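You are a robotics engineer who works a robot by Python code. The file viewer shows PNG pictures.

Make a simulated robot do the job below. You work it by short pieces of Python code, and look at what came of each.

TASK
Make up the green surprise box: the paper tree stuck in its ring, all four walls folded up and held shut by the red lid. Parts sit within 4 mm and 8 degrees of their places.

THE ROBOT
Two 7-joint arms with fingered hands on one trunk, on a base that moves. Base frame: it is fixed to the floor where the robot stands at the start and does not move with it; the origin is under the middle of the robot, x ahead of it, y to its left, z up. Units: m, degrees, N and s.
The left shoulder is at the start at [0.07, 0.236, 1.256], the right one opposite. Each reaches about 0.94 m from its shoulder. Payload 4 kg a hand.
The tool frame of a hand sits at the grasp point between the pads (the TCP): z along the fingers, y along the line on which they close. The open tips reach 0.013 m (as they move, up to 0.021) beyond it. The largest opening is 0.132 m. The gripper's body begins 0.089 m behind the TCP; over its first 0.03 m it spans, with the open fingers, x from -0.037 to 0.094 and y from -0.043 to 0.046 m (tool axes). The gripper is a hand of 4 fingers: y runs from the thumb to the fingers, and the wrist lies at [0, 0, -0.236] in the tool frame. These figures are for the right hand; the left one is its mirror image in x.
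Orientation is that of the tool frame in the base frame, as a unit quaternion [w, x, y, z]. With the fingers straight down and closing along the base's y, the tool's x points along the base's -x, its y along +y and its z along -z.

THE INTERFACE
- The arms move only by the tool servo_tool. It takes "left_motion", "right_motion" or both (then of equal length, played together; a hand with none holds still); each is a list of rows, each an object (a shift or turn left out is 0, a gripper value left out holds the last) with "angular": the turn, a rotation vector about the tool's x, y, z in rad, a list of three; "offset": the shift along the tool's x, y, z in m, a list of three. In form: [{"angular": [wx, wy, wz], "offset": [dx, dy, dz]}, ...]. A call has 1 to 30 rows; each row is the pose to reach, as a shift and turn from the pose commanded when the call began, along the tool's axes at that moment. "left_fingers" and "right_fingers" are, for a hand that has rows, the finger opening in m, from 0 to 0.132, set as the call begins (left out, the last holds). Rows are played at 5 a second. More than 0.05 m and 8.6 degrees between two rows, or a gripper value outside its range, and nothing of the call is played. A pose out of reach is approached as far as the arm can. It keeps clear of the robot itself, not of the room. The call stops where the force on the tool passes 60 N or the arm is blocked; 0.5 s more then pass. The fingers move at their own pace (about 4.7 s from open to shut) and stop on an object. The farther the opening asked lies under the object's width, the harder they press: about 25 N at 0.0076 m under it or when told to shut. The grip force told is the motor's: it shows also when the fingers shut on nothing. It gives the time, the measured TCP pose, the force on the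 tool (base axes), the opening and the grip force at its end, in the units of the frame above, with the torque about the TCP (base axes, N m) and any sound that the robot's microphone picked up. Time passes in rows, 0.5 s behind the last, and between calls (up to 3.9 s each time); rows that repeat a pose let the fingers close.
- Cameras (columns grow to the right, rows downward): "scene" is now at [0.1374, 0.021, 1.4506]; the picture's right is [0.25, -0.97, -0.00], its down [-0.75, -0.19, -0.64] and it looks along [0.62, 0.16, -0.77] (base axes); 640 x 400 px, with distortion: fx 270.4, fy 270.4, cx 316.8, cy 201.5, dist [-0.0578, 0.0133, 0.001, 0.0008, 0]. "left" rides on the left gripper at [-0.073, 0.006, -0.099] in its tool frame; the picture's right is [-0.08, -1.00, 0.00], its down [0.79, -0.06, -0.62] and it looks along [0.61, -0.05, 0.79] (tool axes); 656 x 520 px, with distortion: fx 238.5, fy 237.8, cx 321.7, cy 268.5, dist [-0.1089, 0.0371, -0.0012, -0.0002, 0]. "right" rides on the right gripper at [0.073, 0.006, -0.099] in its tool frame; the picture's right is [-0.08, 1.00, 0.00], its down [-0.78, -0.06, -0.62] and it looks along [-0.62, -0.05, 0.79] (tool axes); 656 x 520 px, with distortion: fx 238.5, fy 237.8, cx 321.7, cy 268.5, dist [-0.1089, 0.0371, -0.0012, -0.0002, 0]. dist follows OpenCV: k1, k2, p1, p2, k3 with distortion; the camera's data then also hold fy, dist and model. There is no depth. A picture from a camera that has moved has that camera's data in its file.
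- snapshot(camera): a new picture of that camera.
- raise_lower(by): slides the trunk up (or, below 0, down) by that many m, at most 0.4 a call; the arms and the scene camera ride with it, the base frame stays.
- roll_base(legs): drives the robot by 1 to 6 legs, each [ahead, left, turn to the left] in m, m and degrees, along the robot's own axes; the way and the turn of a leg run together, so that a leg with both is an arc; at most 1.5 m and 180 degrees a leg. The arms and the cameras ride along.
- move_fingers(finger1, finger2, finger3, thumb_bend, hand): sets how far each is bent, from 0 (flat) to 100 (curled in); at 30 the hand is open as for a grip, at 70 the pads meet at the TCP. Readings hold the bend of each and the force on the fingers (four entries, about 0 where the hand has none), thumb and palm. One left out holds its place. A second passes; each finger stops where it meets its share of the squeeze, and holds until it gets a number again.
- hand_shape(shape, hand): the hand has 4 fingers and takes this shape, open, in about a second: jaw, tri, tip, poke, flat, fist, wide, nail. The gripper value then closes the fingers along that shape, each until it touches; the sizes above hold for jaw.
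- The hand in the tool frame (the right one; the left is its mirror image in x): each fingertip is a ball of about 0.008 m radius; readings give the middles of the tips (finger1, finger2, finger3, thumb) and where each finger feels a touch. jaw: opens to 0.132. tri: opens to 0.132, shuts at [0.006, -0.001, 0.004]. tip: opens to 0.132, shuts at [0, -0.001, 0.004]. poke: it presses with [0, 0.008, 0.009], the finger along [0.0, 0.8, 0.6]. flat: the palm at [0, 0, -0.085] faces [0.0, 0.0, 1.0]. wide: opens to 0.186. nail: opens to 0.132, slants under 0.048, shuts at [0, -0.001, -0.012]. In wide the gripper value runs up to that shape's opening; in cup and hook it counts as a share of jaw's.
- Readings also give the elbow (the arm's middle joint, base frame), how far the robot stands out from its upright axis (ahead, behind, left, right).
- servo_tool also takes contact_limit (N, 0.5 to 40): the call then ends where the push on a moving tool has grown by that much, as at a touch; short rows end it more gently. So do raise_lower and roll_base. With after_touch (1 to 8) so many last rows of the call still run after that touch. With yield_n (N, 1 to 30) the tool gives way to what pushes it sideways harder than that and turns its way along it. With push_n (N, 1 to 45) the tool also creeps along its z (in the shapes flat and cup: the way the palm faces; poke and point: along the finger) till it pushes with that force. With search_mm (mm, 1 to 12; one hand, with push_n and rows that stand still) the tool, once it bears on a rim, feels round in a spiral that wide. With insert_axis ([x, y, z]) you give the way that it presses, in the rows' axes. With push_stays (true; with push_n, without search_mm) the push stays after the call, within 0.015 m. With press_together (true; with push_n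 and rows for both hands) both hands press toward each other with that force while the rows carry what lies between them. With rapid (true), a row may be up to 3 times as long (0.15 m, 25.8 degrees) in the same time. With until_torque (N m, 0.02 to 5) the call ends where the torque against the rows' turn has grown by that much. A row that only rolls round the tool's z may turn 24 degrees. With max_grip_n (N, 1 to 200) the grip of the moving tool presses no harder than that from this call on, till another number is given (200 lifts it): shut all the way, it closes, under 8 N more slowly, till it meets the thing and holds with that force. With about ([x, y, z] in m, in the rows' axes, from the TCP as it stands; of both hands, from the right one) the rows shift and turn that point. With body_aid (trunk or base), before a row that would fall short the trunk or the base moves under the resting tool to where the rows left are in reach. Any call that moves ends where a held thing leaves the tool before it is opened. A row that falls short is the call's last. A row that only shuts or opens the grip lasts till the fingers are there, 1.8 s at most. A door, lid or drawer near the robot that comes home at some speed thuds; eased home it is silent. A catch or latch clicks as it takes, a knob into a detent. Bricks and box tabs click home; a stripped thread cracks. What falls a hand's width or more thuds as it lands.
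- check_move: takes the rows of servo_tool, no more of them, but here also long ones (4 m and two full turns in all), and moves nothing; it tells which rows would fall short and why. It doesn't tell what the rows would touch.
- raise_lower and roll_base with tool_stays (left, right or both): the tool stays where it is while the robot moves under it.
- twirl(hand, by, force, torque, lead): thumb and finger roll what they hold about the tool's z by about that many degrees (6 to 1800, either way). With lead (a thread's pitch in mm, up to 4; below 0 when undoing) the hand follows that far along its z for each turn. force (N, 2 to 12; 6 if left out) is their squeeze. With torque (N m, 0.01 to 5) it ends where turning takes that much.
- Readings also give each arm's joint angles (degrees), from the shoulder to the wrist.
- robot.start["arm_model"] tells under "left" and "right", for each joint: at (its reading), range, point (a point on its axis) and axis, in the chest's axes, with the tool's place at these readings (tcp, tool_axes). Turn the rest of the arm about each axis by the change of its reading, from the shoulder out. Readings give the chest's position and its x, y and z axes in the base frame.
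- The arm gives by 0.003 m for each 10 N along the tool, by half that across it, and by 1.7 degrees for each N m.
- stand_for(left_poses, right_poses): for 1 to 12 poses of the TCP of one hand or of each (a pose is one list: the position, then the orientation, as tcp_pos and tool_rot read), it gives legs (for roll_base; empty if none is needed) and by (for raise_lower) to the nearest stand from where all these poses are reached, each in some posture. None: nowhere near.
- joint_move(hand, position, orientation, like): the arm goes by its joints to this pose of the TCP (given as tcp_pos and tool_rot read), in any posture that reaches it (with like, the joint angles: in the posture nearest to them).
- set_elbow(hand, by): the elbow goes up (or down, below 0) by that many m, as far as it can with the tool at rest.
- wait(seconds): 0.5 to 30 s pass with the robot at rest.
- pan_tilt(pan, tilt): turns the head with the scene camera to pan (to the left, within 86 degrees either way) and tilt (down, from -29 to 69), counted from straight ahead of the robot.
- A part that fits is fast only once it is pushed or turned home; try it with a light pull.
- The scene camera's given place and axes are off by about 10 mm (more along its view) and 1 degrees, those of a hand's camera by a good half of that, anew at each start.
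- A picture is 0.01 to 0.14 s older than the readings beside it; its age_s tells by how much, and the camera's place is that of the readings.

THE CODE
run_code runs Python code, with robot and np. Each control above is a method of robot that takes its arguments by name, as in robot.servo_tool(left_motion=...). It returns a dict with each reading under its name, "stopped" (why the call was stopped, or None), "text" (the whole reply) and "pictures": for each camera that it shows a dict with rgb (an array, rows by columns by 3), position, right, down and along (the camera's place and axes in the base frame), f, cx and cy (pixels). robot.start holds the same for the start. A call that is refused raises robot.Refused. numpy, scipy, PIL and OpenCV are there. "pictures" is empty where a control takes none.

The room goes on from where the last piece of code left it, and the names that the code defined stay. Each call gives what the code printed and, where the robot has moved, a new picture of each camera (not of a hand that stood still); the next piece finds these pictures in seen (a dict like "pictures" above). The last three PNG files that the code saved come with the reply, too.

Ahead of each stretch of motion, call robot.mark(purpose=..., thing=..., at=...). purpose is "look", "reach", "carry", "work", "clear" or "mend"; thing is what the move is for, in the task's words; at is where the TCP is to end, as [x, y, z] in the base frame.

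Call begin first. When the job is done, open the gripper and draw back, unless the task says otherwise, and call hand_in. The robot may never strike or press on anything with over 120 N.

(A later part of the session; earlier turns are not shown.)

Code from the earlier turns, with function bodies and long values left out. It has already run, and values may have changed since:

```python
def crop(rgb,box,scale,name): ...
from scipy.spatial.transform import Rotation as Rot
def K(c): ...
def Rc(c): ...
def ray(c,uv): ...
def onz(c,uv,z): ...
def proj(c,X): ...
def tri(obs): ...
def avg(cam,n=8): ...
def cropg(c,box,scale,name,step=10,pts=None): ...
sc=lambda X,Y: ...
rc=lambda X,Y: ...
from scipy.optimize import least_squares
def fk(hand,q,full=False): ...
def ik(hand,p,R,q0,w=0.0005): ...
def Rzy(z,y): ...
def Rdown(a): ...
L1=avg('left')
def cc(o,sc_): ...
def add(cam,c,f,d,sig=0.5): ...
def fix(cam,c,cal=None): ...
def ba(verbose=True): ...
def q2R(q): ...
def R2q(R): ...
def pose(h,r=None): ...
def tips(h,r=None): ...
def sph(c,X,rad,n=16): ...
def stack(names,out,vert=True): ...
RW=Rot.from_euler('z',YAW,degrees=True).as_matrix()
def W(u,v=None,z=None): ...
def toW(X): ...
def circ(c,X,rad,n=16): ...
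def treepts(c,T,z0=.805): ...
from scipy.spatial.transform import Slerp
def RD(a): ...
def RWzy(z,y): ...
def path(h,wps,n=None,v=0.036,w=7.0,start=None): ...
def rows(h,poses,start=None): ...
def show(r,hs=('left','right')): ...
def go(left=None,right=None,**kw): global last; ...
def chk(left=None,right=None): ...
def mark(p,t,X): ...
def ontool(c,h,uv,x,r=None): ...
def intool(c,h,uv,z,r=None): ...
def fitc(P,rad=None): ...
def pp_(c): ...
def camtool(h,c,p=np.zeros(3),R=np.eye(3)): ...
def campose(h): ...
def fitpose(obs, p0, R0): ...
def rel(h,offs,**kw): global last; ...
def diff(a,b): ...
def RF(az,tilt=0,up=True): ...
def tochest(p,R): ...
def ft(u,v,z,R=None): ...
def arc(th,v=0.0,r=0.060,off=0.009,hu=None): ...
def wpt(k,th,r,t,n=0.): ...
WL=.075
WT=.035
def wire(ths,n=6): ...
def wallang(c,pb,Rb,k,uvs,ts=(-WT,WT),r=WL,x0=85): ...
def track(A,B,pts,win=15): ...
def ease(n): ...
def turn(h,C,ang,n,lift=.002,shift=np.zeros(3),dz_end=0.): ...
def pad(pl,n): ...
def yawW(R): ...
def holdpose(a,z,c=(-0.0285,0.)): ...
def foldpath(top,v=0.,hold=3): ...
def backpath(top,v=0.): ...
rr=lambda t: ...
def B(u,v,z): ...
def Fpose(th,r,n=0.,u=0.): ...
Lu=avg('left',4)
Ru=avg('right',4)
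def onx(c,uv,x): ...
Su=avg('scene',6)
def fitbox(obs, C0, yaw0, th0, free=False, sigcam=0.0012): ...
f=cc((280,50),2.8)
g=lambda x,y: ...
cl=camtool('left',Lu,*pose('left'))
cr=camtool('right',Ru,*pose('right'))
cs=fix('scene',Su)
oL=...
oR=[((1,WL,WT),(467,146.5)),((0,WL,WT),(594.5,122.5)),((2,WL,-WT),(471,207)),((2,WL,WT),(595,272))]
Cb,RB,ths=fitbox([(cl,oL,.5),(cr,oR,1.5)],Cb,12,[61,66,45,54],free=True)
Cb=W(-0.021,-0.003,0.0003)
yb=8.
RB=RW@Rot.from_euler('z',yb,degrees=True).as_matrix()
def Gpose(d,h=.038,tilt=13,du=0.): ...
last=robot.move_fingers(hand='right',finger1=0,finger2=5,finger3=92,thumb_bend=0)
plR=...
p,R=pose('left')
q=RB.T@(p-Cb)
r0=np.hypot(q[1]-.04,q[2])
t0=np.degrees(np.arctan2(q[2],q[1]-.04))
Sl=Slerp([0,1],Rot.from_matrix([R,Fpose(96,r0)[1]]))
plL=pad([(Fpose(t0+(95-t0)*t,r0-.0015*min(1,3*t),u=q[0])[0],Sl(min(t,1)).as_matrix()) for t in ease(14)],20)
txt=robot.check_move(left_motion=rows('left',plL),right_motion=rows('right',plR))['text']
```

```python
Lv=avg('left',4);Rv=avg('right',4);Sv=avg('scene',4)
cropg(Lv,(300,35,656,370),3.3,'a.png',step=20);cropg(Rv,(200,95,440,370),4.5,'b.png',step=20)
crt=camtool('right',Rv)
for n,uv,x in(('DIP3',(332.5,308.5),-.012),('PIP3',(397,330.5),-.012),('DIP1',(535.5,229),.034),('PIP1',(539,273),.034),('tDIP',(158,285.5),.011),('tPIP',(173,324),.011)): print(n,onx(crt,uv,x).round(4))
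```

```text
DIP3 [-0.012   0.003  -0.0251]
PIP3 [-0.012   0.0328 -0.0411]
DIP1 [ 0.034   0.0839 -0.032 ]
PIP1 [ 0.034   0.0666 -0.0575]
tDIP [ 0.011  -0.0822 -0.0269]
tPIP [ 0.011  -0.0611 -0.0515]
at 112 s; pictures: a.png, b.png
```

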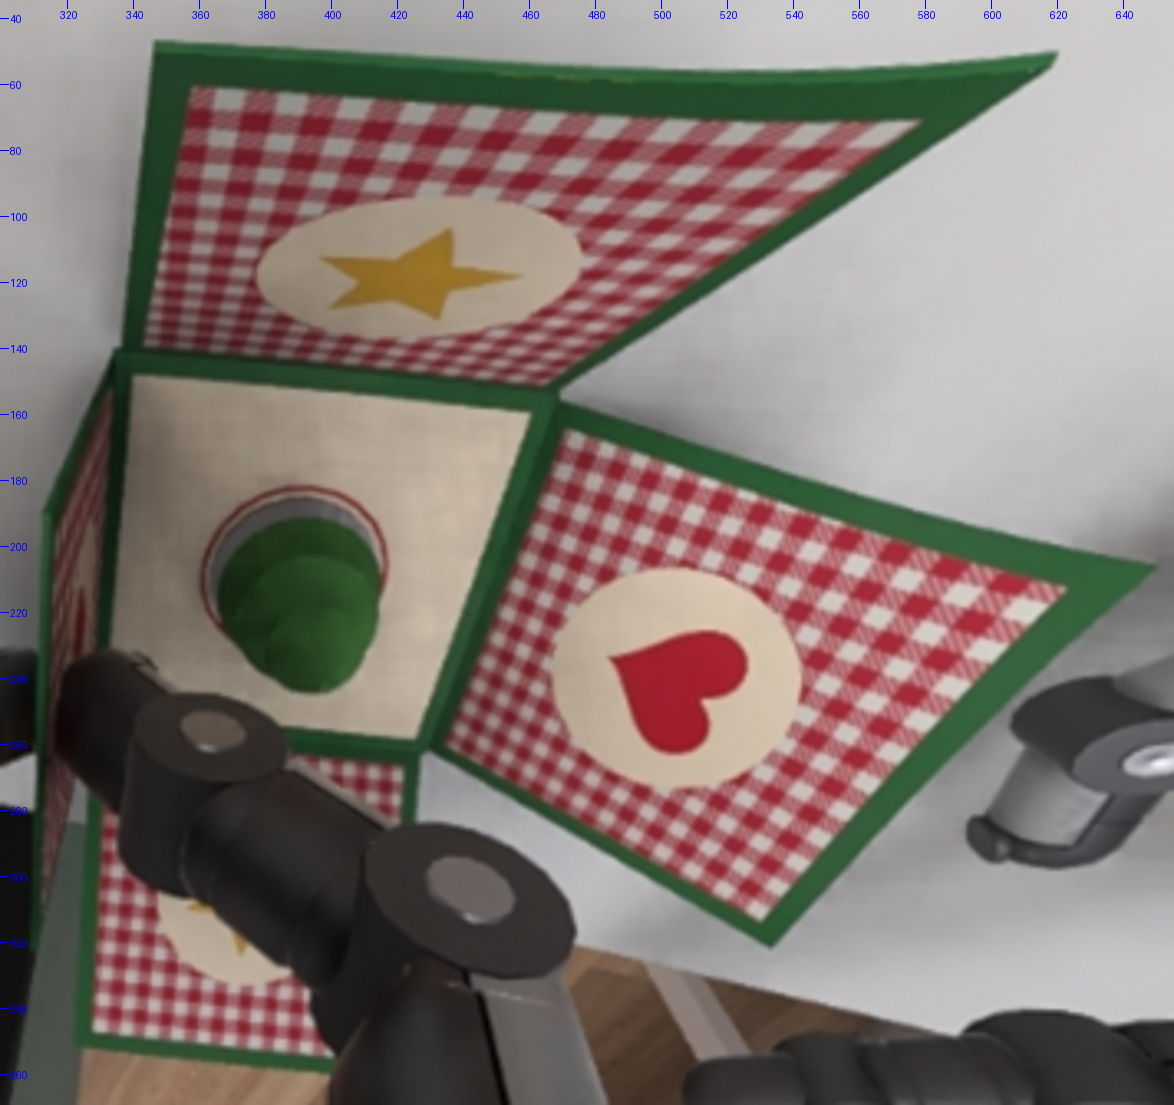

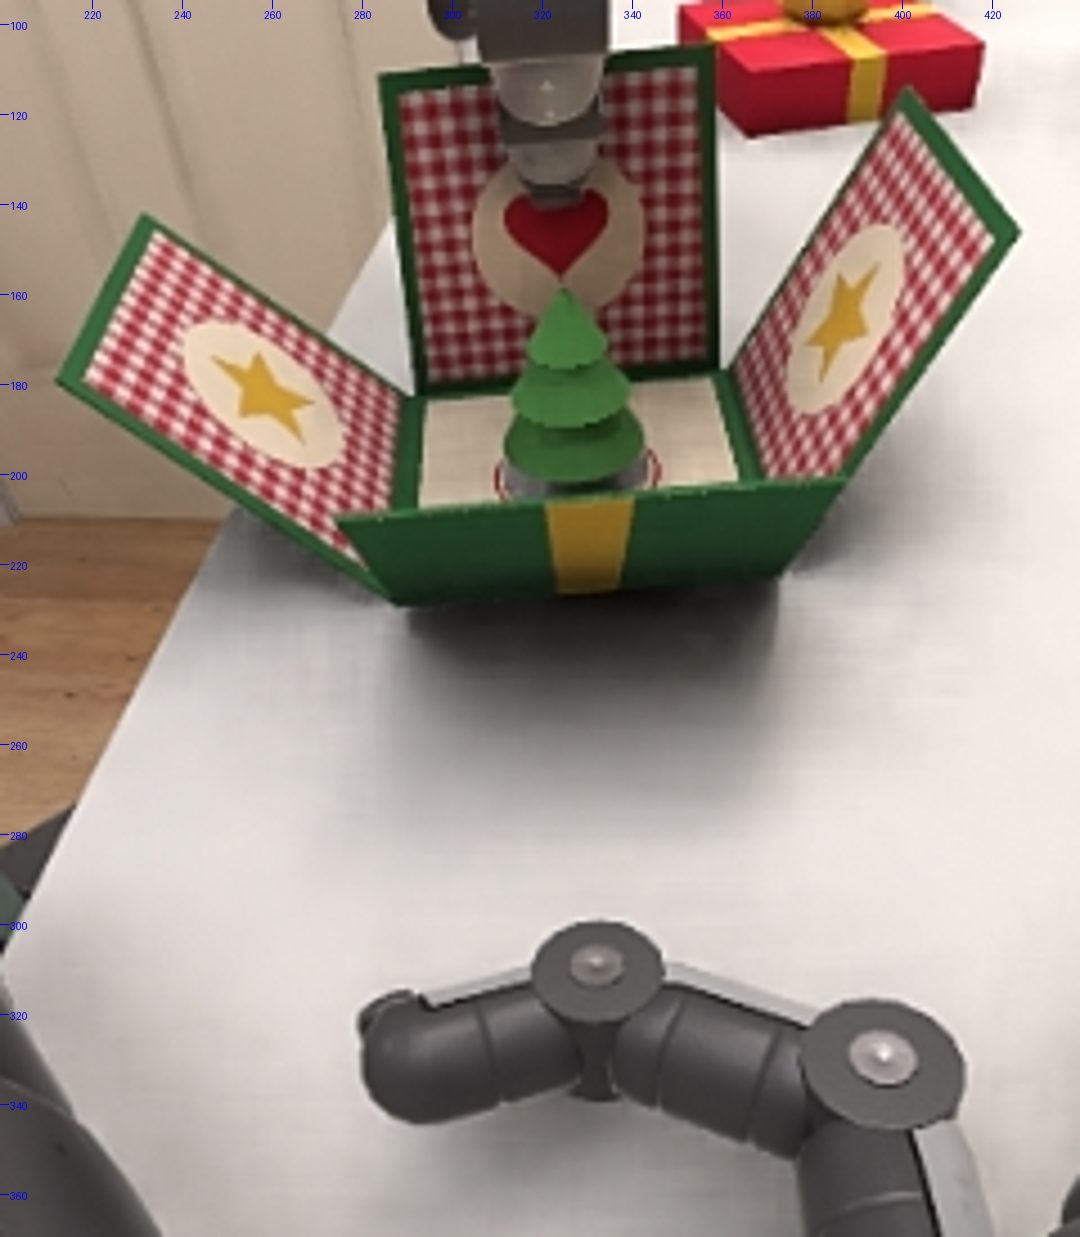

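```python
f=cc((300,35),3.3);g=cc((200,95),4.5)
oL=[(('b',.0365,.0365),f(132,374)),(('b',.0365,-.0365),f(532,412)),(('b',-.0365,-.0365),f(417,740)),((0,WL,WT),f(154,53)),((0,WL,-WT),f(1053,66)),((3,WL,WT),f(1159,568)),((3,WL,-WT),f(771,948)),((1,WL,-WT),f(50,513)),((2,WL,-WT),f(76,1046))]
oR=[((1,WL,WT),g(377,75)),((1,WL,-WT),g(716,44)),((0,WL,WT),g(906,85)),((0,WL,-WT),g(1021,232)),((2,WL,-WT),g(142,212)),((2,WL,WT),g(56,379)),((3,WL,-WT),g(335,514)),((3,WL,WT),g(847,477)),(('b',-.0365,.0365),g(425,399)),(('b',.0365,.0365),g(711,377))]
cl=camtool('left',Lv,*pose('left'));cr=camtool('right',Rv,*pose('right'))
Cf,Rf_,ths=fitbox([(cl,oL,1),(cr,oR,.5)],Cb,8,[61,90,47,54],free=True)
fitbox([(cl,oL,1)],Cb,8,[61,90,47,54],free=True);fitbox([(cr,oR,.5)],Cb,8,[61,90,47,54],free=True)
cs=fix('scene',Sv);cropg(cs,(270,170,460,280),8,'a.png',pts=proj(cs,Cf+wire(ths,2)@Rf_.T))
```

```text
C [-0.0186 -0.0095  0.0013] yaw,tilts [9.6 0.1 0.2] th [62.9 88.7 47.4 51.3] cam shifts [[-0.4, -0.4, -0.5], [0.4, 0.4, 0.6]] maxres 1.4
C [-0.0188 -0.0099  0.0007] yaw,tilts [ 9.7 -0.1  0.2] th [62.9 88.6 45.2 51.4] cam shifts [[-0.0, 0.0, 0.0]] maxres 0.5
C [-0.0184 -0.0084  0.0019] yaw,tilts [9.7 0.2 0.2] th [62.4 89.9 46.9 50.9] cam shifts [[0.0, 0.0, 0.0]] maxres 0.7
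at 112 s; pictures: a.png
```

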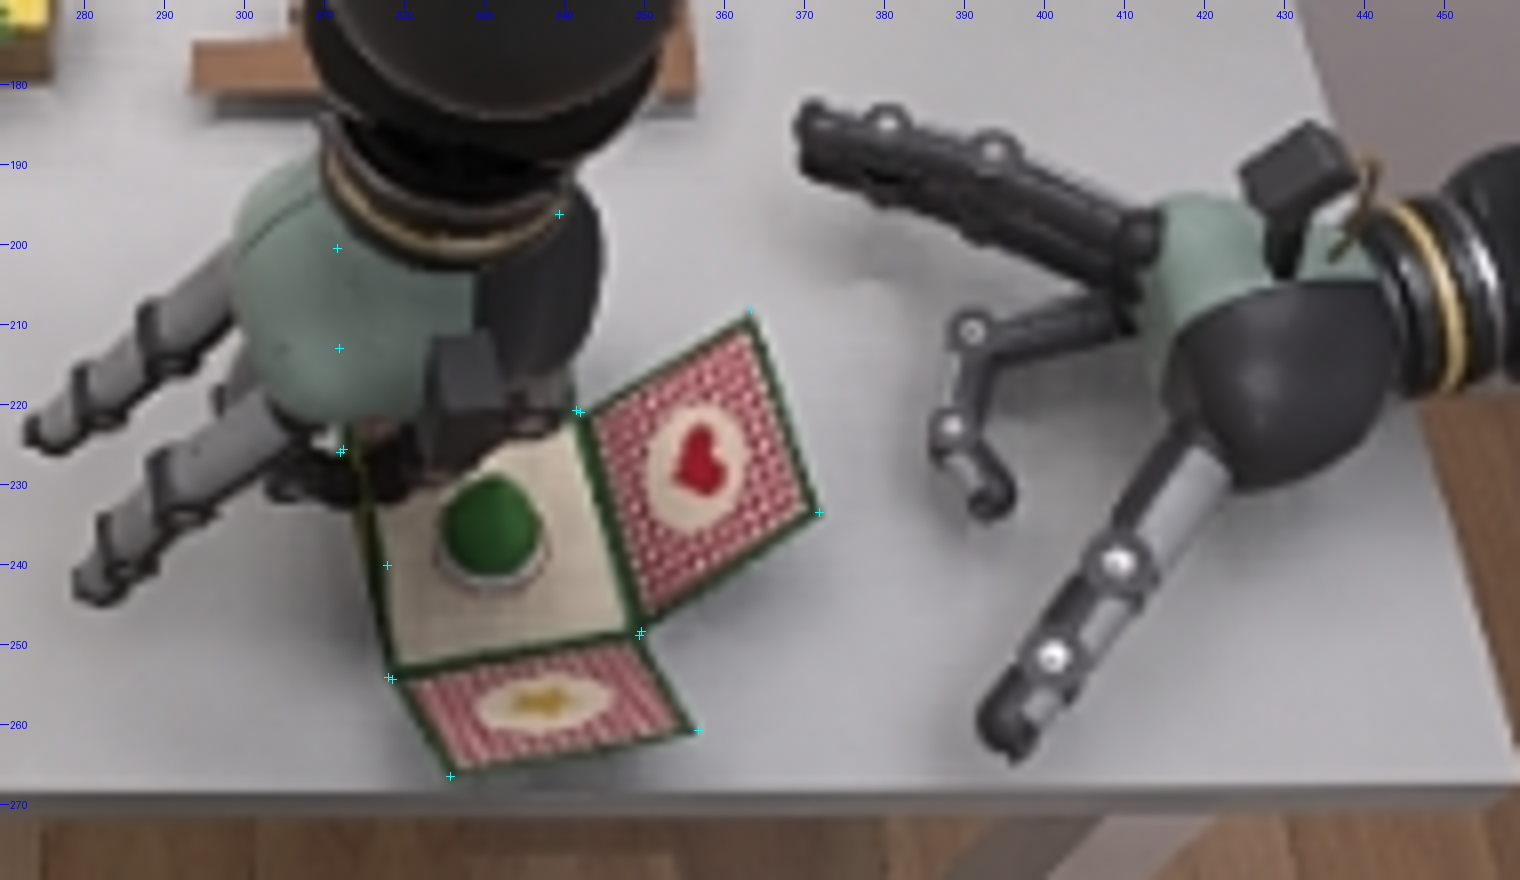

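```python
Cb=W(-0.0186,-0.0095,0.0005);yb=9.6;RB=RW@Rot.from_euler('z',yb,degrees=True).as_matrix()
p,R=pose('left')
mark('work','four walls',Gpose(.022)[0])
rel('left',[(0,0,0),(0,0,0),(0,-.002,0),(0,-.005,0),(0,-.0075,0)],push_n=4,push_stays=True)
plR=[Gpose(d,h) for d,h in((-.079,.042),(-.066,.040),(-.050,.0385),(-.035,.038),(-.022,.038),(-.012,.038),(-.004,.038),(.003,.038),(.009,.038),(.012,.038),(.013,.038))]
txt=robot.check_move(right_motion=rows('right',plR))['text'];print(txt)
assert 'every row is in reach' in txt
go(right=plR);show(last,['left'])
```

```text
t 113.2 stopped: None
  >> left joints allow a turn about the tool's z of: [110.0, -240.0]
left W [-0.0236  0.0224  0.0624] z [-0.016  0.103 -0.995] y [-0.14   0.985  0.104] F [0.1, 1.2, 4.3] open 0.0 grip 8.7 ff [0.0, 9.1, 0.1, 0.0, 8.5, 0.0] q [103.2, -3.1, -118.6, 102.5, -64.3, 9.0, -67.8]
    left_still pressing with 4
    left_touch [None, [0.0004, 0.0012, 0.0051], None, [-0.0003, -0.0003, 0.0034]]
    left joints allow a turn about the tool's z of [110.0, -240.0]
every row is in reach
right fingertips at the last pose, as now bent (base frame): [[0.75, -0.064, 0.863], [0.747, -0.067, 0.839], [0.649, -0.14, 0.821], [0.571, -0.147, 0.839]]
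t 115.7 stopped: None
  >> right joints allow a turn about the tool's z of: [80.0, -320.0]
right W [-0.015  -0.0339  0.0369] z [-0.168  0.961 -0.221] y [0.985 0.172 0.001] F [-0.2, 0.7, 0.6] open 0.1837 grip 0.4 ff [0.0, 0.1, 0.2, 0.0, 0.1, 0.1] q [36.2, 50.4, -64.9, 88.0, -48.9, 45.0, 106.2]
    right joints allow a turn about the tool's z of [80.0, -320.0]
t 115.7 stopped: None
  >> right joints allow a turn about the tool's z of: [80.0, -320.0]
left W [-0.0236  0.0224  0.0623] z [-0.016  0.103 -0.995] y [-0.14   0.985  0.104] F [1.0, 0.1, 3.9] open 0.0 grip 9.1 ff [0.1, 9.0, 0.0, 0.1, 8.5, 0.0] q [103.2, -3.1, -118.5, 102.5, -64.3, 9.0, -67.9]
    left_still pressing with 4
    left_touch [None, [-0.0005, 0.0015, 0.0049], None, [-0.0003, 0.0008, 0.0024]]
at 116 s; pictures: scene, right, left
```

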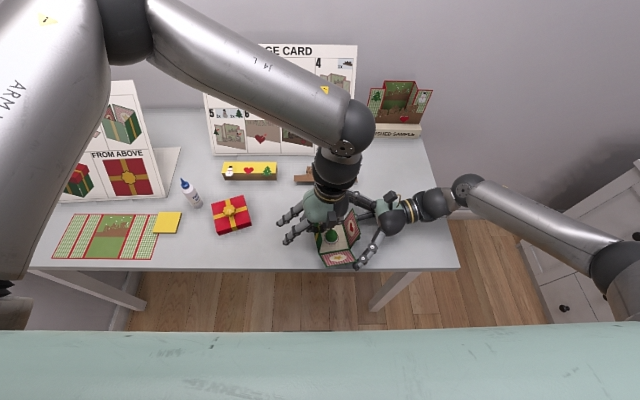

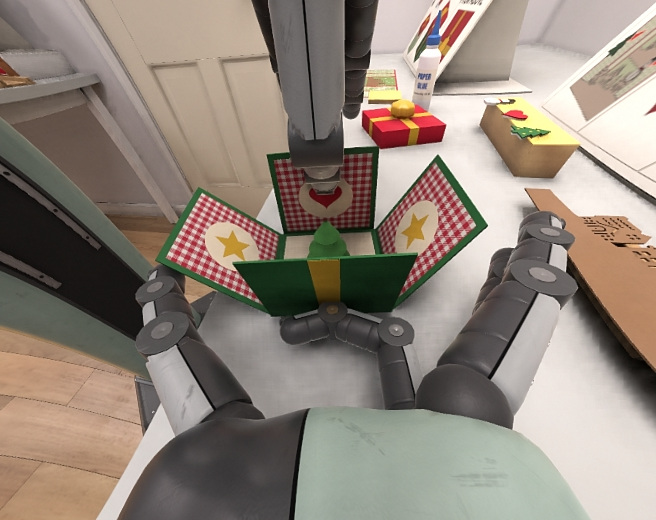

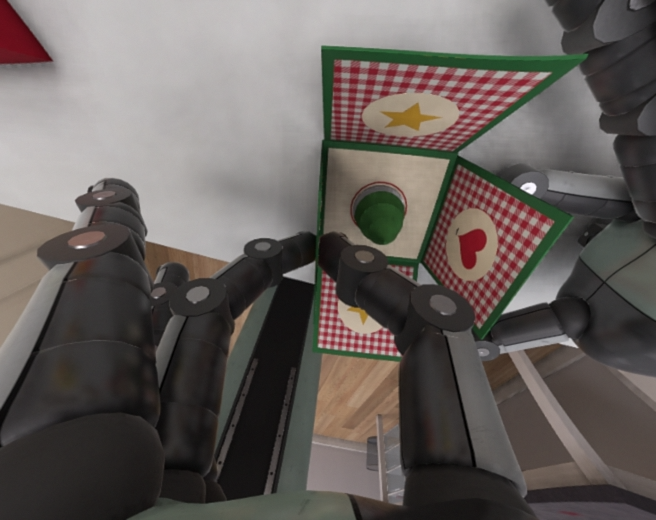

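```python
Lw=avg('left',3);Rw=avg('right',3)
oL=[(('b',.0365,.0365),(328,147.3)),(('b',.0365,-.0365),(449.5,159)),((0,WL,WT),(321.3,49)),((0,WL,-WT),(586,58.5)),((3,WL,WT),(572.5,215))]
oR=[((1,WL,WT),(266,153.5)),((1,WL,-WT),(378.5,146)),((0,WL,WT),(437,153.5)),((0,WL,-WT),(487,225)),((2,WL,-WT),(198,186.5)),((2,WL,WT),(155,259)),((3,WL,-WT),(232,261)),((3,WL,WT),(416.5,252.5))]
cl=camtool('left',Lw,*pose('left'));cr=camtool('right',Rw,*pose('right'))
Cf,Rf_,ths=fitbox([(cl,oL,1),(cr,oR,.7)],Cb,8,[61,96,47,75],free=True)
p,R=pose('right')
for k,t in((2,.0365),(0,-.0365)):
    print(k,[(R.T@(Cf+Rf_@wpt(k,ths[k],r,t)-p)).round(4) for r in (.04,.05,.06,.075)])
print(R.T@(Cf+Rf_@np.array([0,-.04,0])-p),last['right_fingertips'],last['right_bend'])
cropg(cr,(120,130,590,370),3.4,'a.png',step=20,pts=proj(cr,Cf+wire(ths,2)@Rf_.T))
```

```text
C [-0.0187 -0.0096  0.0006] yaw,tilts [ 9.5 -0.  -0. ] th [63.1 95.5 47.8 78.1] cam shifts [[-0.4, -1.4, -0.2], [0.4, 1.4, 0.2]] maxres 1.2
2 [array([-0.0089, -0.0666, -0.0097]), array([-0.0017, -0.0733, -0.0113]), array([ 0.0056, -0.08  , -0.0129]), array([ 0.0164, -0.0901, -0.0153])]
0 [array([-0.0034,  0.0584, -0.0118]), array([ 0.0053,  0.0629, -0.0138]), array([ 0.014 ,  0.0674, -0.0158]), array([ 0.027 ,  0.0742, -0.0188])]
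[-0.03879468  0.00020323 -0.0070057 ] [[0.0233, 0.1028, -0.0125], [0.0001, 0.0991, -0.0092], [-0.0224, -0.0197, -0.0302], [-0.0005, -0.0946, -0.0078]] [1.0, 5.0, 92.0, 31.0]
at 116 s; pictures: a.png
```

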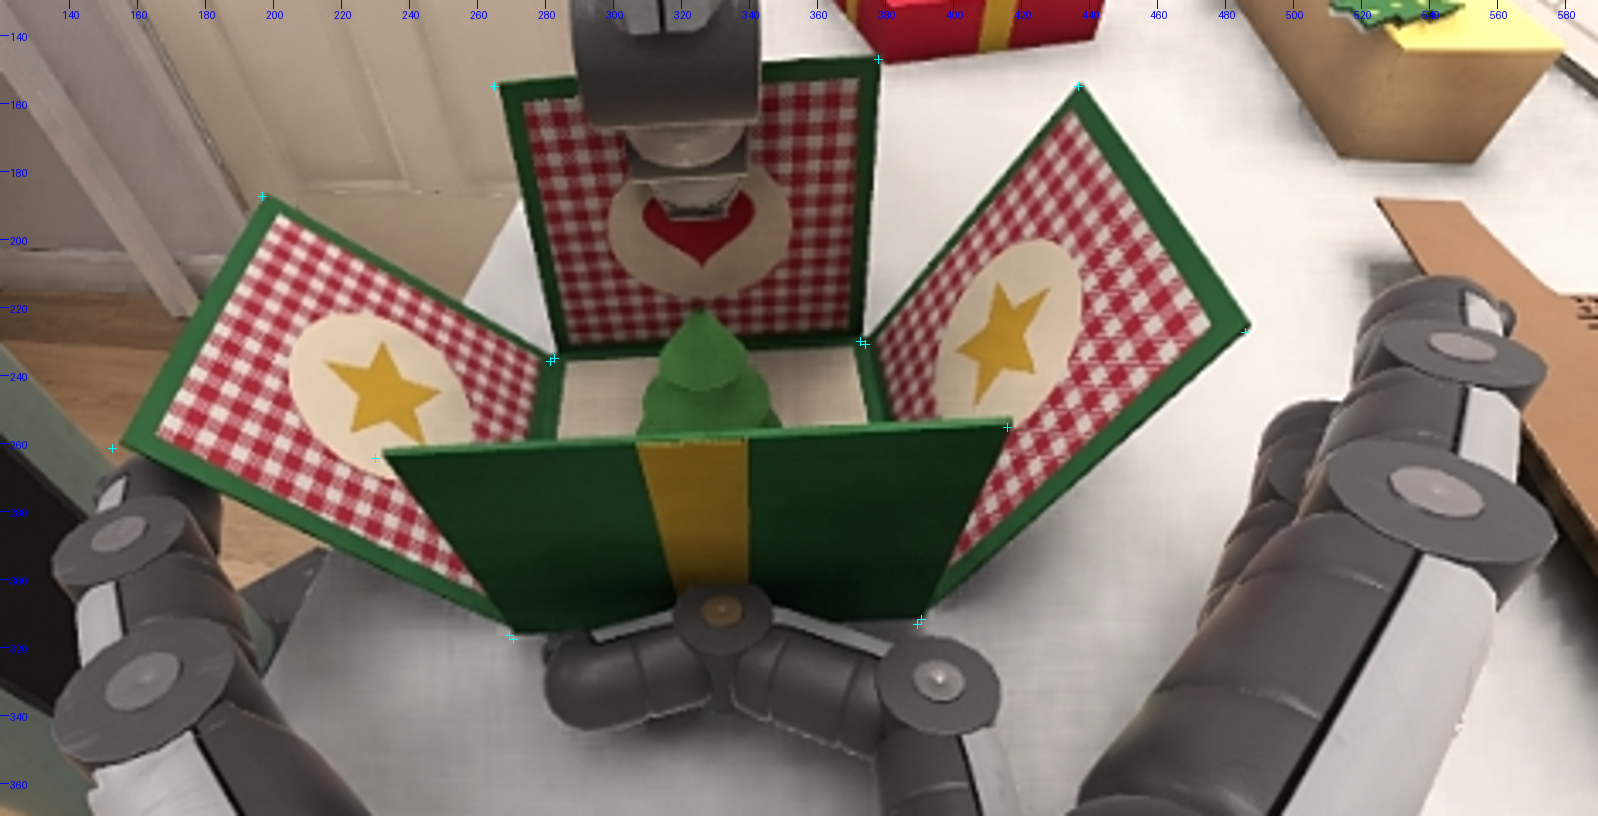

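```python
last=robot.move_fingers(hand='right',finger2=41,thumb_bend=41);print(last['right_fingertips'],last['right_bend']);show(last,['right'])
p,R=pose('right');dv=RB@np.array([0,1,0])
go(right=[(p+dv*d,R) for d in (.001,.0025,.004,.0055,.007,.0075)]);show(last,['left']);print(last['right_fingertips'],last['right_bend'])
Lx=avg('left',3);Rx=avg('right',3)
cropg(Rx,(170,125,500,350),4.5,'a.png',step=20);cropg(Lx,(280,90,580,400),3.4,'b.png',step=20)
```

```text
[[0.0233, 0.1028, -0.0125], [-0.001, 0.0745, 0.0034], [-0.0224, -0.0197, -0.0302], [-0.0007, -0.0654, 0.0044]] [1.0, 30.0, 92.0, 37.0]
t 117.0 stopped: None
right W [-0.015  -0.0339  0.0369] z [-0.168  0.961 -0.221] y [0.985 0.172 0.001] F [-0.3, 0.5, 0.2] open 0.1563 grip 0.3 ff [0.0, 0.0, 0.0, 0.0, 0.3, 0.0] q [36.2, 50.4, -64.9, 88.0, -48.9, 45.0, 106.1]
    right_mean force [-0.45, -0.38, -0.38]
t 118.7 stopped: None
  >> right joints allow a turn about the tool's z of: [80.0, -320.0]
right W [-0.0155 -0.0279  0.0379] z [-0.166  0.961 -0.222] y [0.985 0.171 0.   ] F [0.3, -0.5, 0.6] open 0.1487 grip 1.1 ff [0.0, 0.1, 0.1, 0.0, 0.3, 0.0] q [35.8, 49.9, -64.5, 88.7, -48.6, 44.0, 106.8]
    right joints allow a turn about the tool's z of [80.0, -320.0]
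t 118.7 stopped: None
  >> right joints allow a turn about the tool's z of: [80.0, -320.0]
left W [-0.0235  0.0223  0.0623] z [-0.016  0.103 -0.995] y [-0.14   0.985  0.104] F [-0.4, -0.6, 4.0] open 0.0 grip 9.3 ff [0.0, 9.2, 0.0, 0.0, 8.6, 0.1] q [103.2, -3.1, -118.6, 102.5, -64.3, 9.0, -67.9]
    left_still pressing with 4
    left_touch [None, [-0.0002, 0.0017, 0.0046], None, [-0.0001, -0.0001, 0.0026]]
[[0.0233, 0.1028, -0.0125], [0.0002, 0.0565, 0.0057], [-0.0233, -0.02, -0.0288], [-0.0001, -0.0583, 0.0041]] [1.0, 41.0, 92.0, 43.0]
at 119 s; pictures: scene, right, a.png, b.png
```

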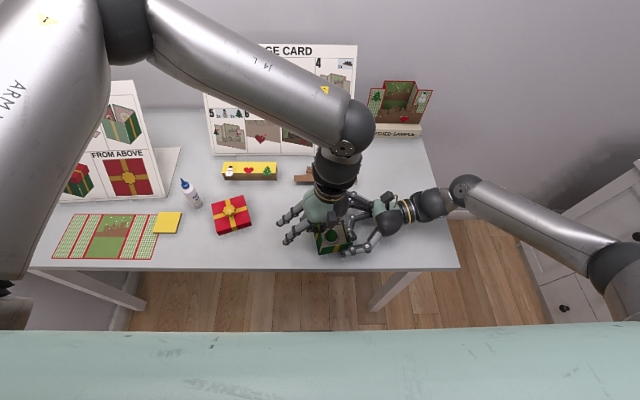

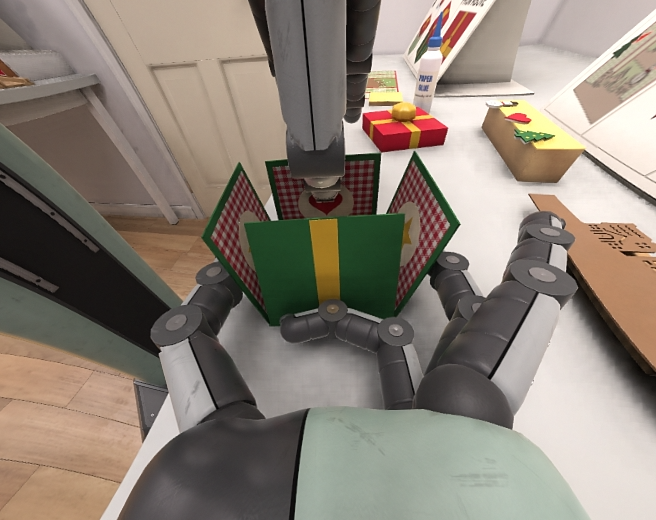

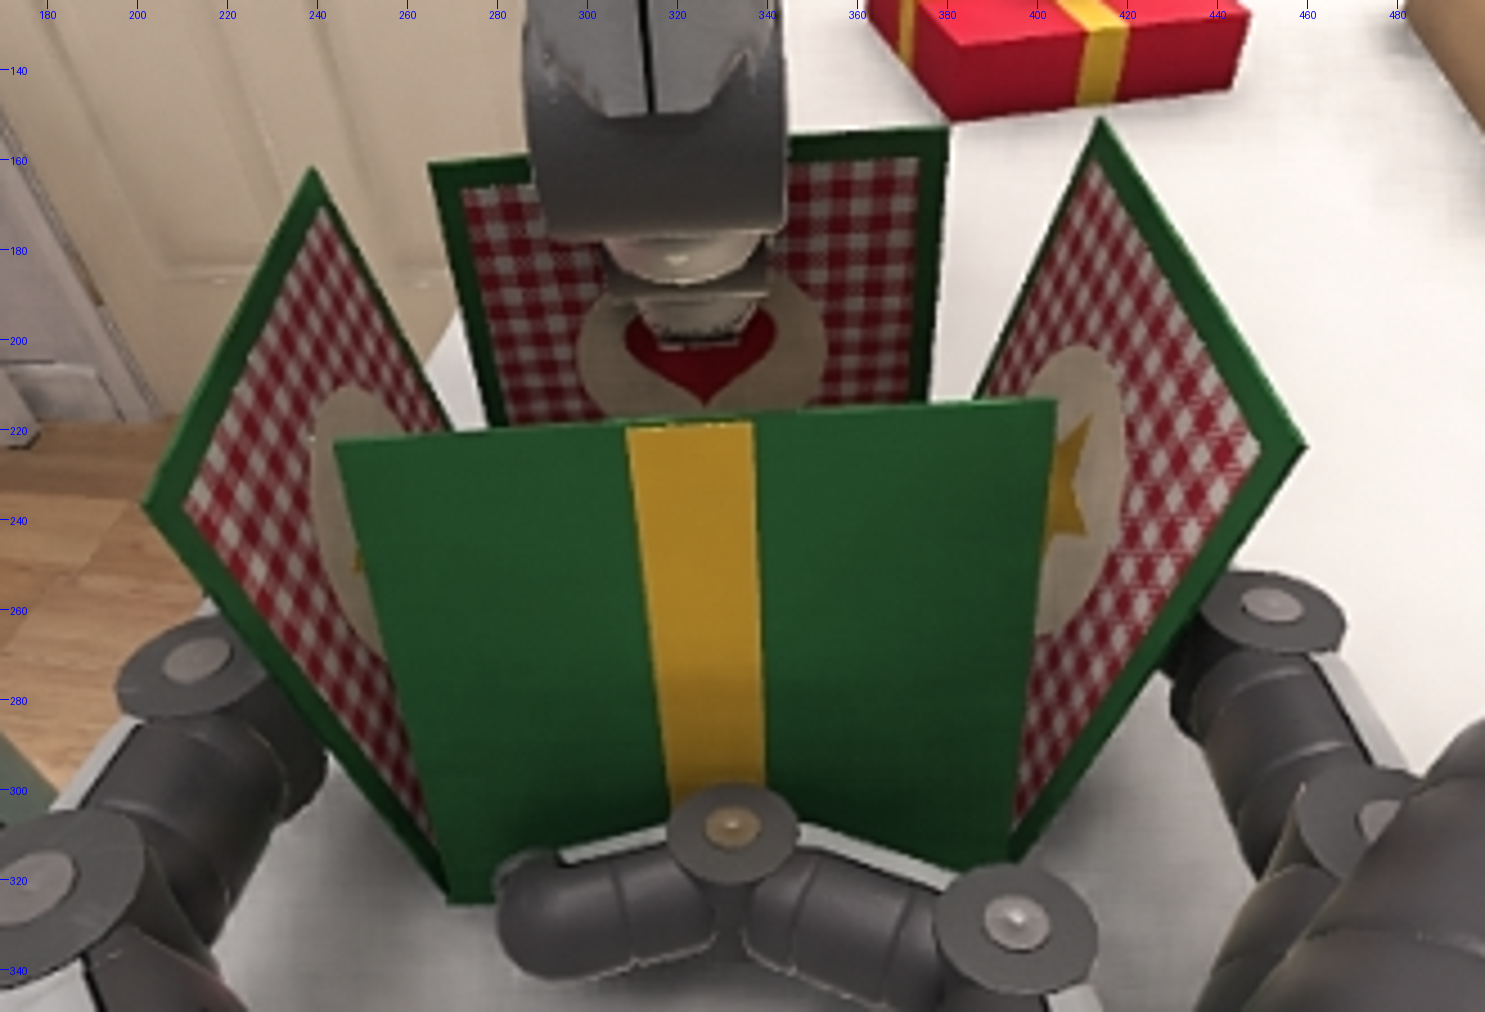

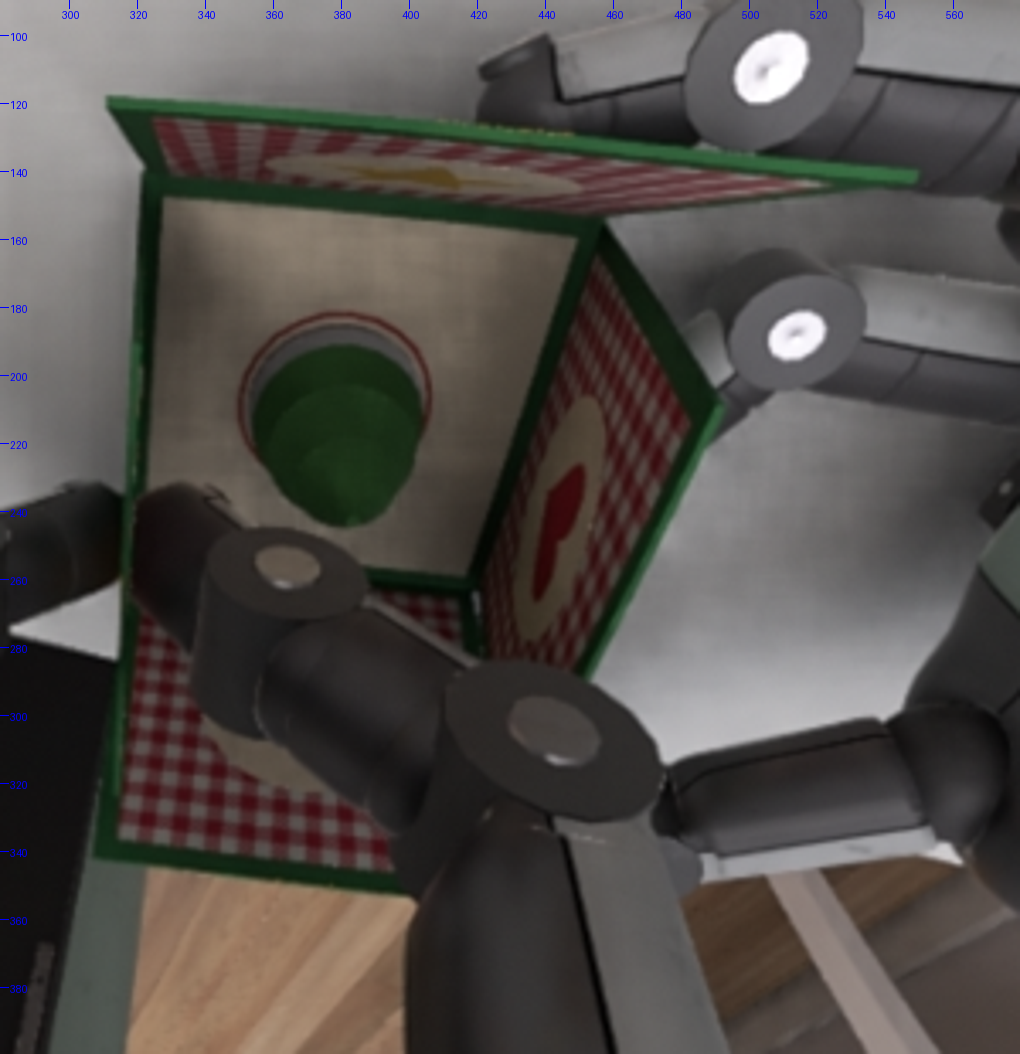

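```python
g=cc((170,125),4.5);f=cc((280,90),3.4)
oL=[(('b',.0365,.0365),f(163,197)),(('b',.0365,-.0365),f(579,236)),((0,WL,WT),f(106,109)),((0,WL,-WT),f(919,183)),((3,WL,WT),f(714,403)),((1,WL,-WT),f(142,342)),((1,WL,WT),f(118,795)),((2,WL,-WT),f(92,857))]
oR=[((1,WL,WT),g(427,164)),((1,WL,-WT),g(950,127)),((0,WL,WT),g(1099,118)),((0,WL,-WT),g(1302,445)),((2,WL,-WT),g(315,168)),((2,WL,WT),g(148,505)),((3,WL,-WT),g(333,439)),((3,WL,WT),g(1057,397))]
cl=camtool('left',Lx,*pose('left'));cr=camtool('right',Rx,*pose('right'))
Cf,Rf_,ths=fitbox([(cl,oL,1),(cr,oR,.7)],Cb,8,[78,96,75,95],free=True)
p,R=pose('right');print(R.T@(Cf+Rf_@np.array([0,-.04,0])-p))
crt=camtool('right',Rx)
for n,uv,x in(('DIP2',g(1272,605),.011),('PIP2',g(1395,820),.011),('tDIP',g(197,659),.011),('tPIP',g(28,885),.011)): print(n,onx(crt,uv,x).round(4))
```

```text
C [-0.0182 -0.0104  0.0015] yaw,tilts [ 9.6 -0.1 -1.1] th [ 77.8  96.9  81.1 100.1] cam shifts [[-0.8, -0.5, -0.3], [0.8, 0.5, 0.3]] maxres 0.9
[-0.03969304  0.00020298 -0.01391692]
DIP2 [ 0.011   0.0624 -0.0182]
PIP2 [ 0.011   0.0602 -0.0494]
tDIP [ 0.011  -0.0563 -0.0174]
tPIP [ 0.011  -0.0606 -0.05  ]
at 119 s; pictures: none, as the robot has not moved
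```

```python
last=robot.move_fingers(hand='right',finger2=48.3,thumb_bend=49.5);print(last['right_fingertips'],last['right_bend']);show(last)
Ly=avg('left',3);Ry=avg('right',3)
cropg(Ry,(170,125,500,350),4.5,'a.png',step=20);cropg(Ly,(280,90,580,400),3.4,'b.png',step=20)
```

```text
[[0.0233, 0.1028, -0.0125], [0.0002, 0.0458, 0.0042], [-0.0233, -0.02, -0.0288], [-0.0001, -0.0436, 0.0043]] [1.0, 47.0, 92.0, 50.0]
t 120.0 stopped: None
left W [-0.0222  0.0231  0.0633] z [-0.014  0.103 -0.995] y [-0.142  0.984  0.104] F [1.8, 0.2, 4.2] open 0.0 grip 8.9 ff [0.1, 9.4, 0.0, 0.0, 8.9, 0.0] q [103.2, -3.1, -118.6, 102.4, -64.3, 9.0, -67.9]
    left_mean force [0.74, 0.41, 4.27]
    left_still pressing with 4
    left_touch [None, [0.0003, 0.0006, 0.0043], None, [0.0002, -0.0006, 0.0028]]
right W [-0.0155 -0.0282  0.0379] z [-0.169  0.96  -0.222] y [0.985 0.174 0.003] F [-0.7, -2.0, 0.3] open 0.1346 grip 5.6 ff [0.0, 5.2, 0.9, 0.1, 5.9, 0.0] q [35.9, 49.9, -64.6, 88.6, -48.7, 44.1, 106.6]
    right_mean force [-1.27, -0.48, -0.25]
    right_touch [None, [-0.0005, 0.0408, 0.0043], [-0.0221, 0.0008, -0.015], [-0.0002, -0.0362, 0.0038]]
at 120 s; pictures: scene, right, a.png, b.png
```

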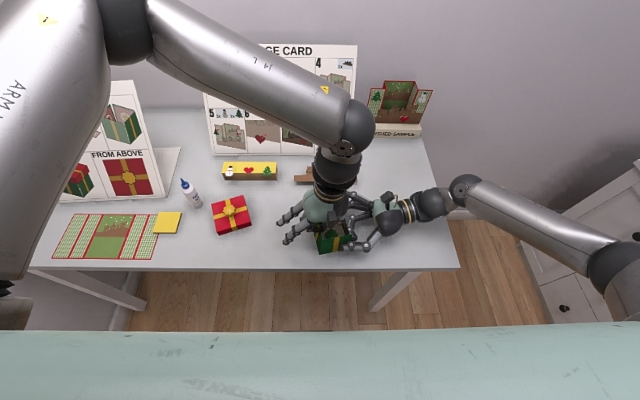

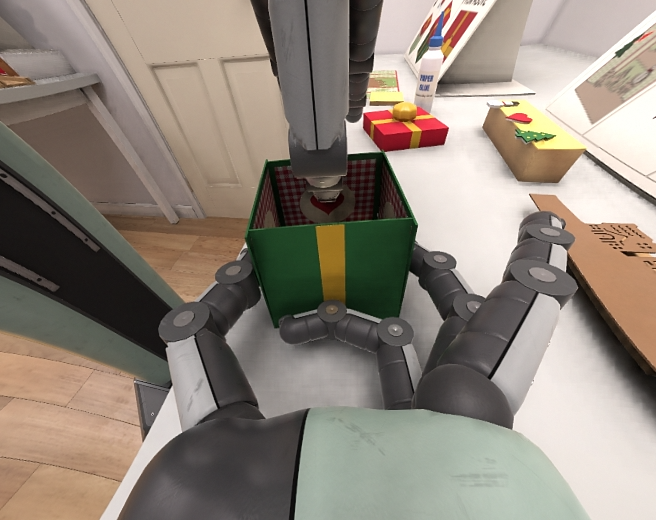

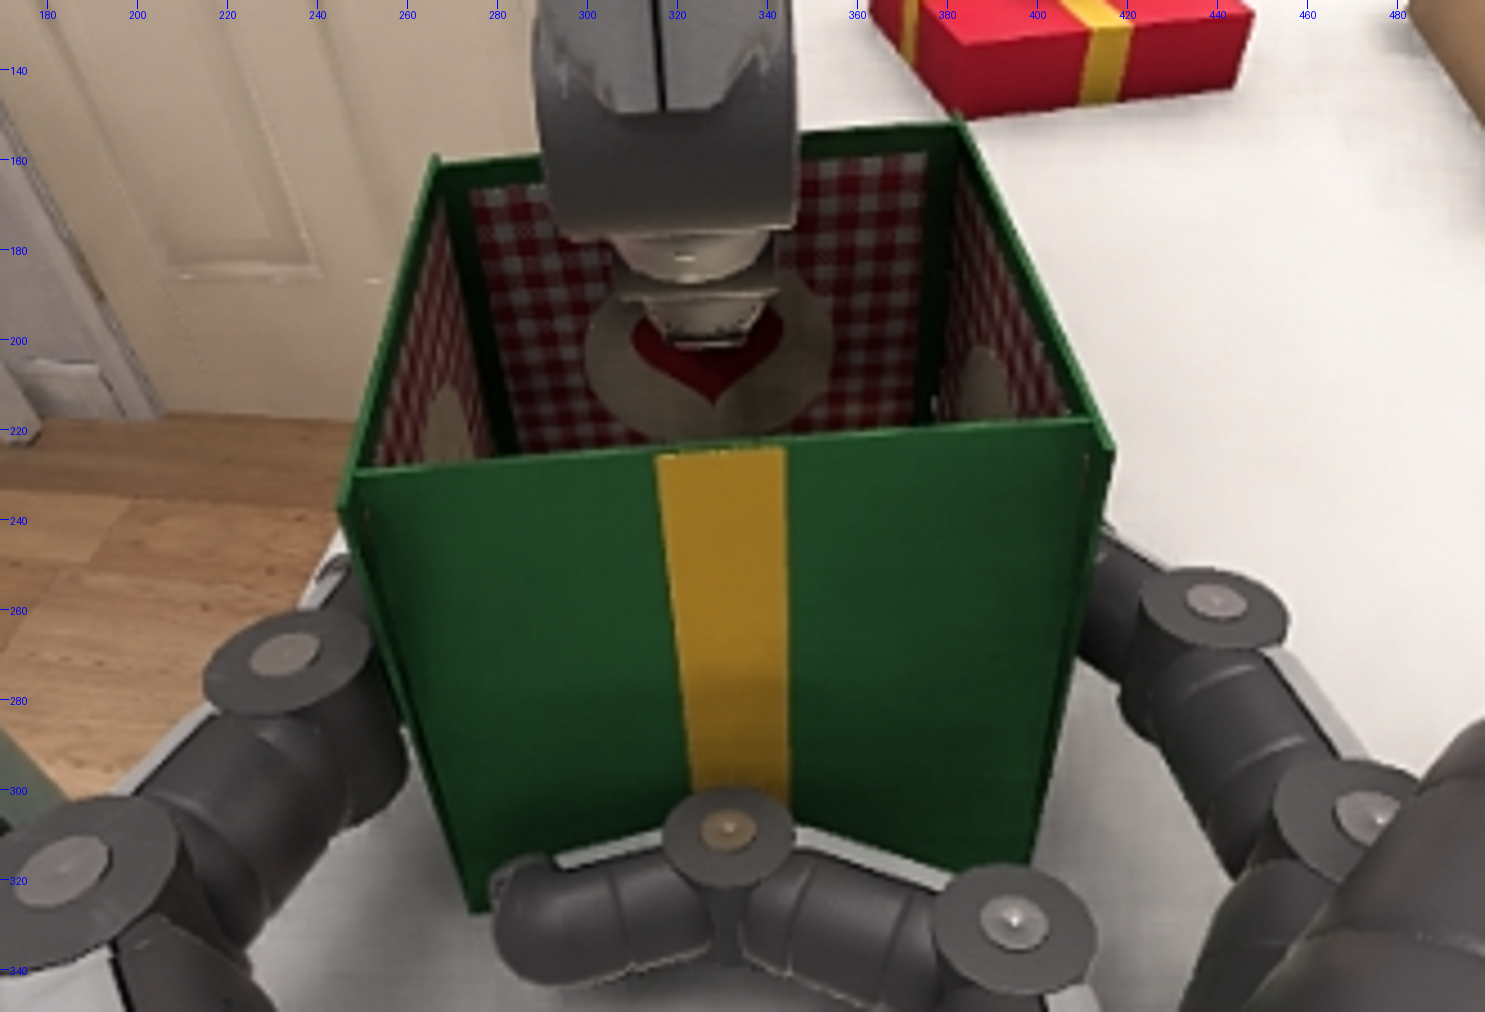

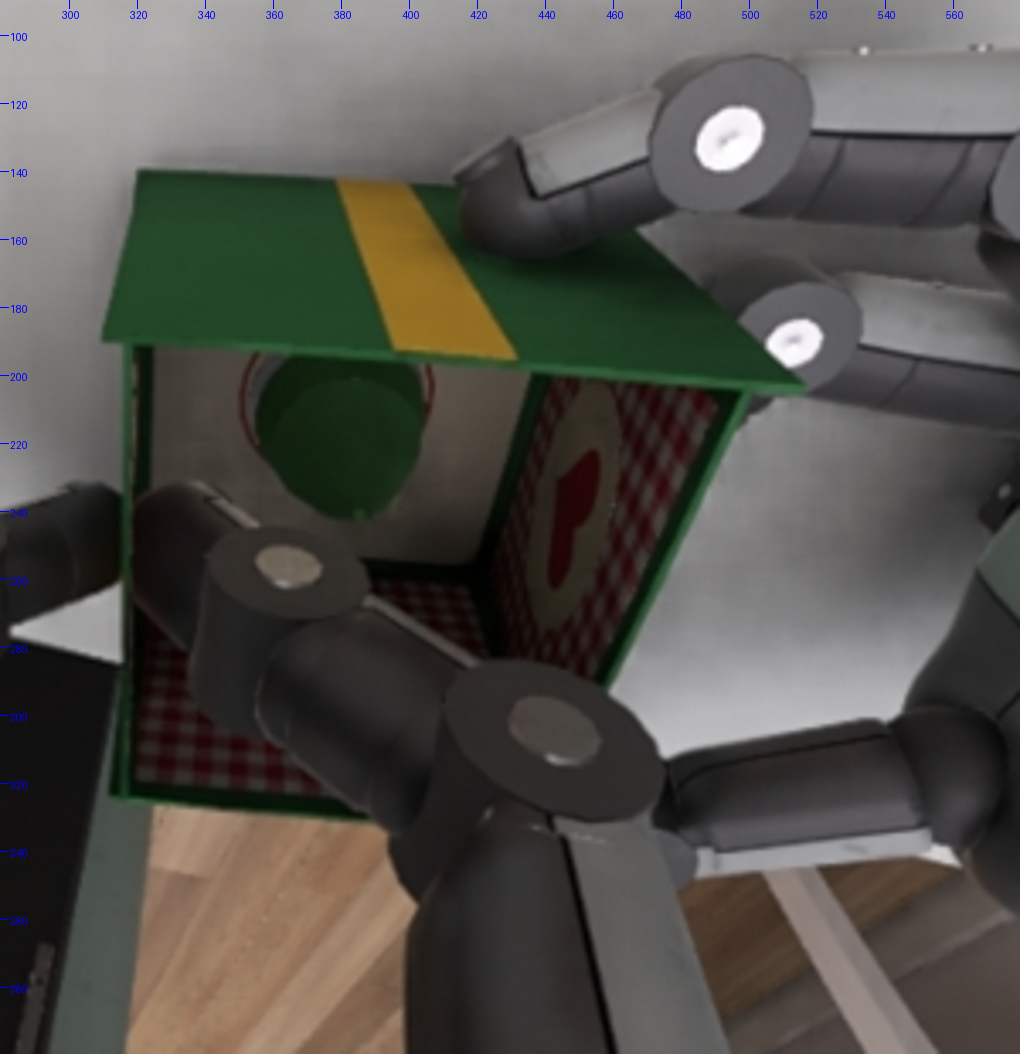

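```python
mark('clear','left wall',pose('left')[0]+[0,0,.04])
rel('left',[(0,-.001,-.0005),(0,-.0018,-.001)]+[(0,-.002,-.001)]*5+[(0,-.002,-.004),(0,-.001,-.012),(0,0,-.024),(0,.002,-.036),(0,.004,-.042)],left_fingers=0.035)
show(last,['right'])
Lz=avg('left',3);Rz=avg('right',3);stz=last
cropg(Rz,(170,70,500,350),4,'a.png',step=20)
```

```text
t 122.8 stopped: None
  >> left joints allow a turn about the tool's z of: [120.0, -240.0]
left W [-0.0229  0.0229  0.1018] z [-0.016  0.101 -0.995] y [-0.14   0.985  0.102] F [0.7, -0.3, 0.0] open 0.0331 grip 0.0 ff [0.1, 0.0, 0.0, 0.1, 0.0, 0.0] q [107.3, -1.5, -114.9, 105.0, -66.8, 12.7, -67.1]
    left joints allow a turn about the tool's z of [120.0, -240.0]
t 122.8 stopped: None
  >> left joints allow a turn about the tool's z of: [120.0, -240.0]
right W [-0.0154 -0.028   0.0379] z [-0.166  0.961 -0.222] y [0.985 0.171 0.   ] F [-0.2, 0.0, 0.4] open 0.1354 grip 3.9 ff [0.0, 3.6, 0.0, 0.0, 3.6, 0.0] q [35.8, 49.9, -64.5, 88.7, -48.6, 44.0, 106.8]
    right_touch [None, [0.0004, 0.0397, 0.0057], None, [-0.0004, -0.0366, 0.0041]]
at 123 s; pictures: scene, left, a.png
```

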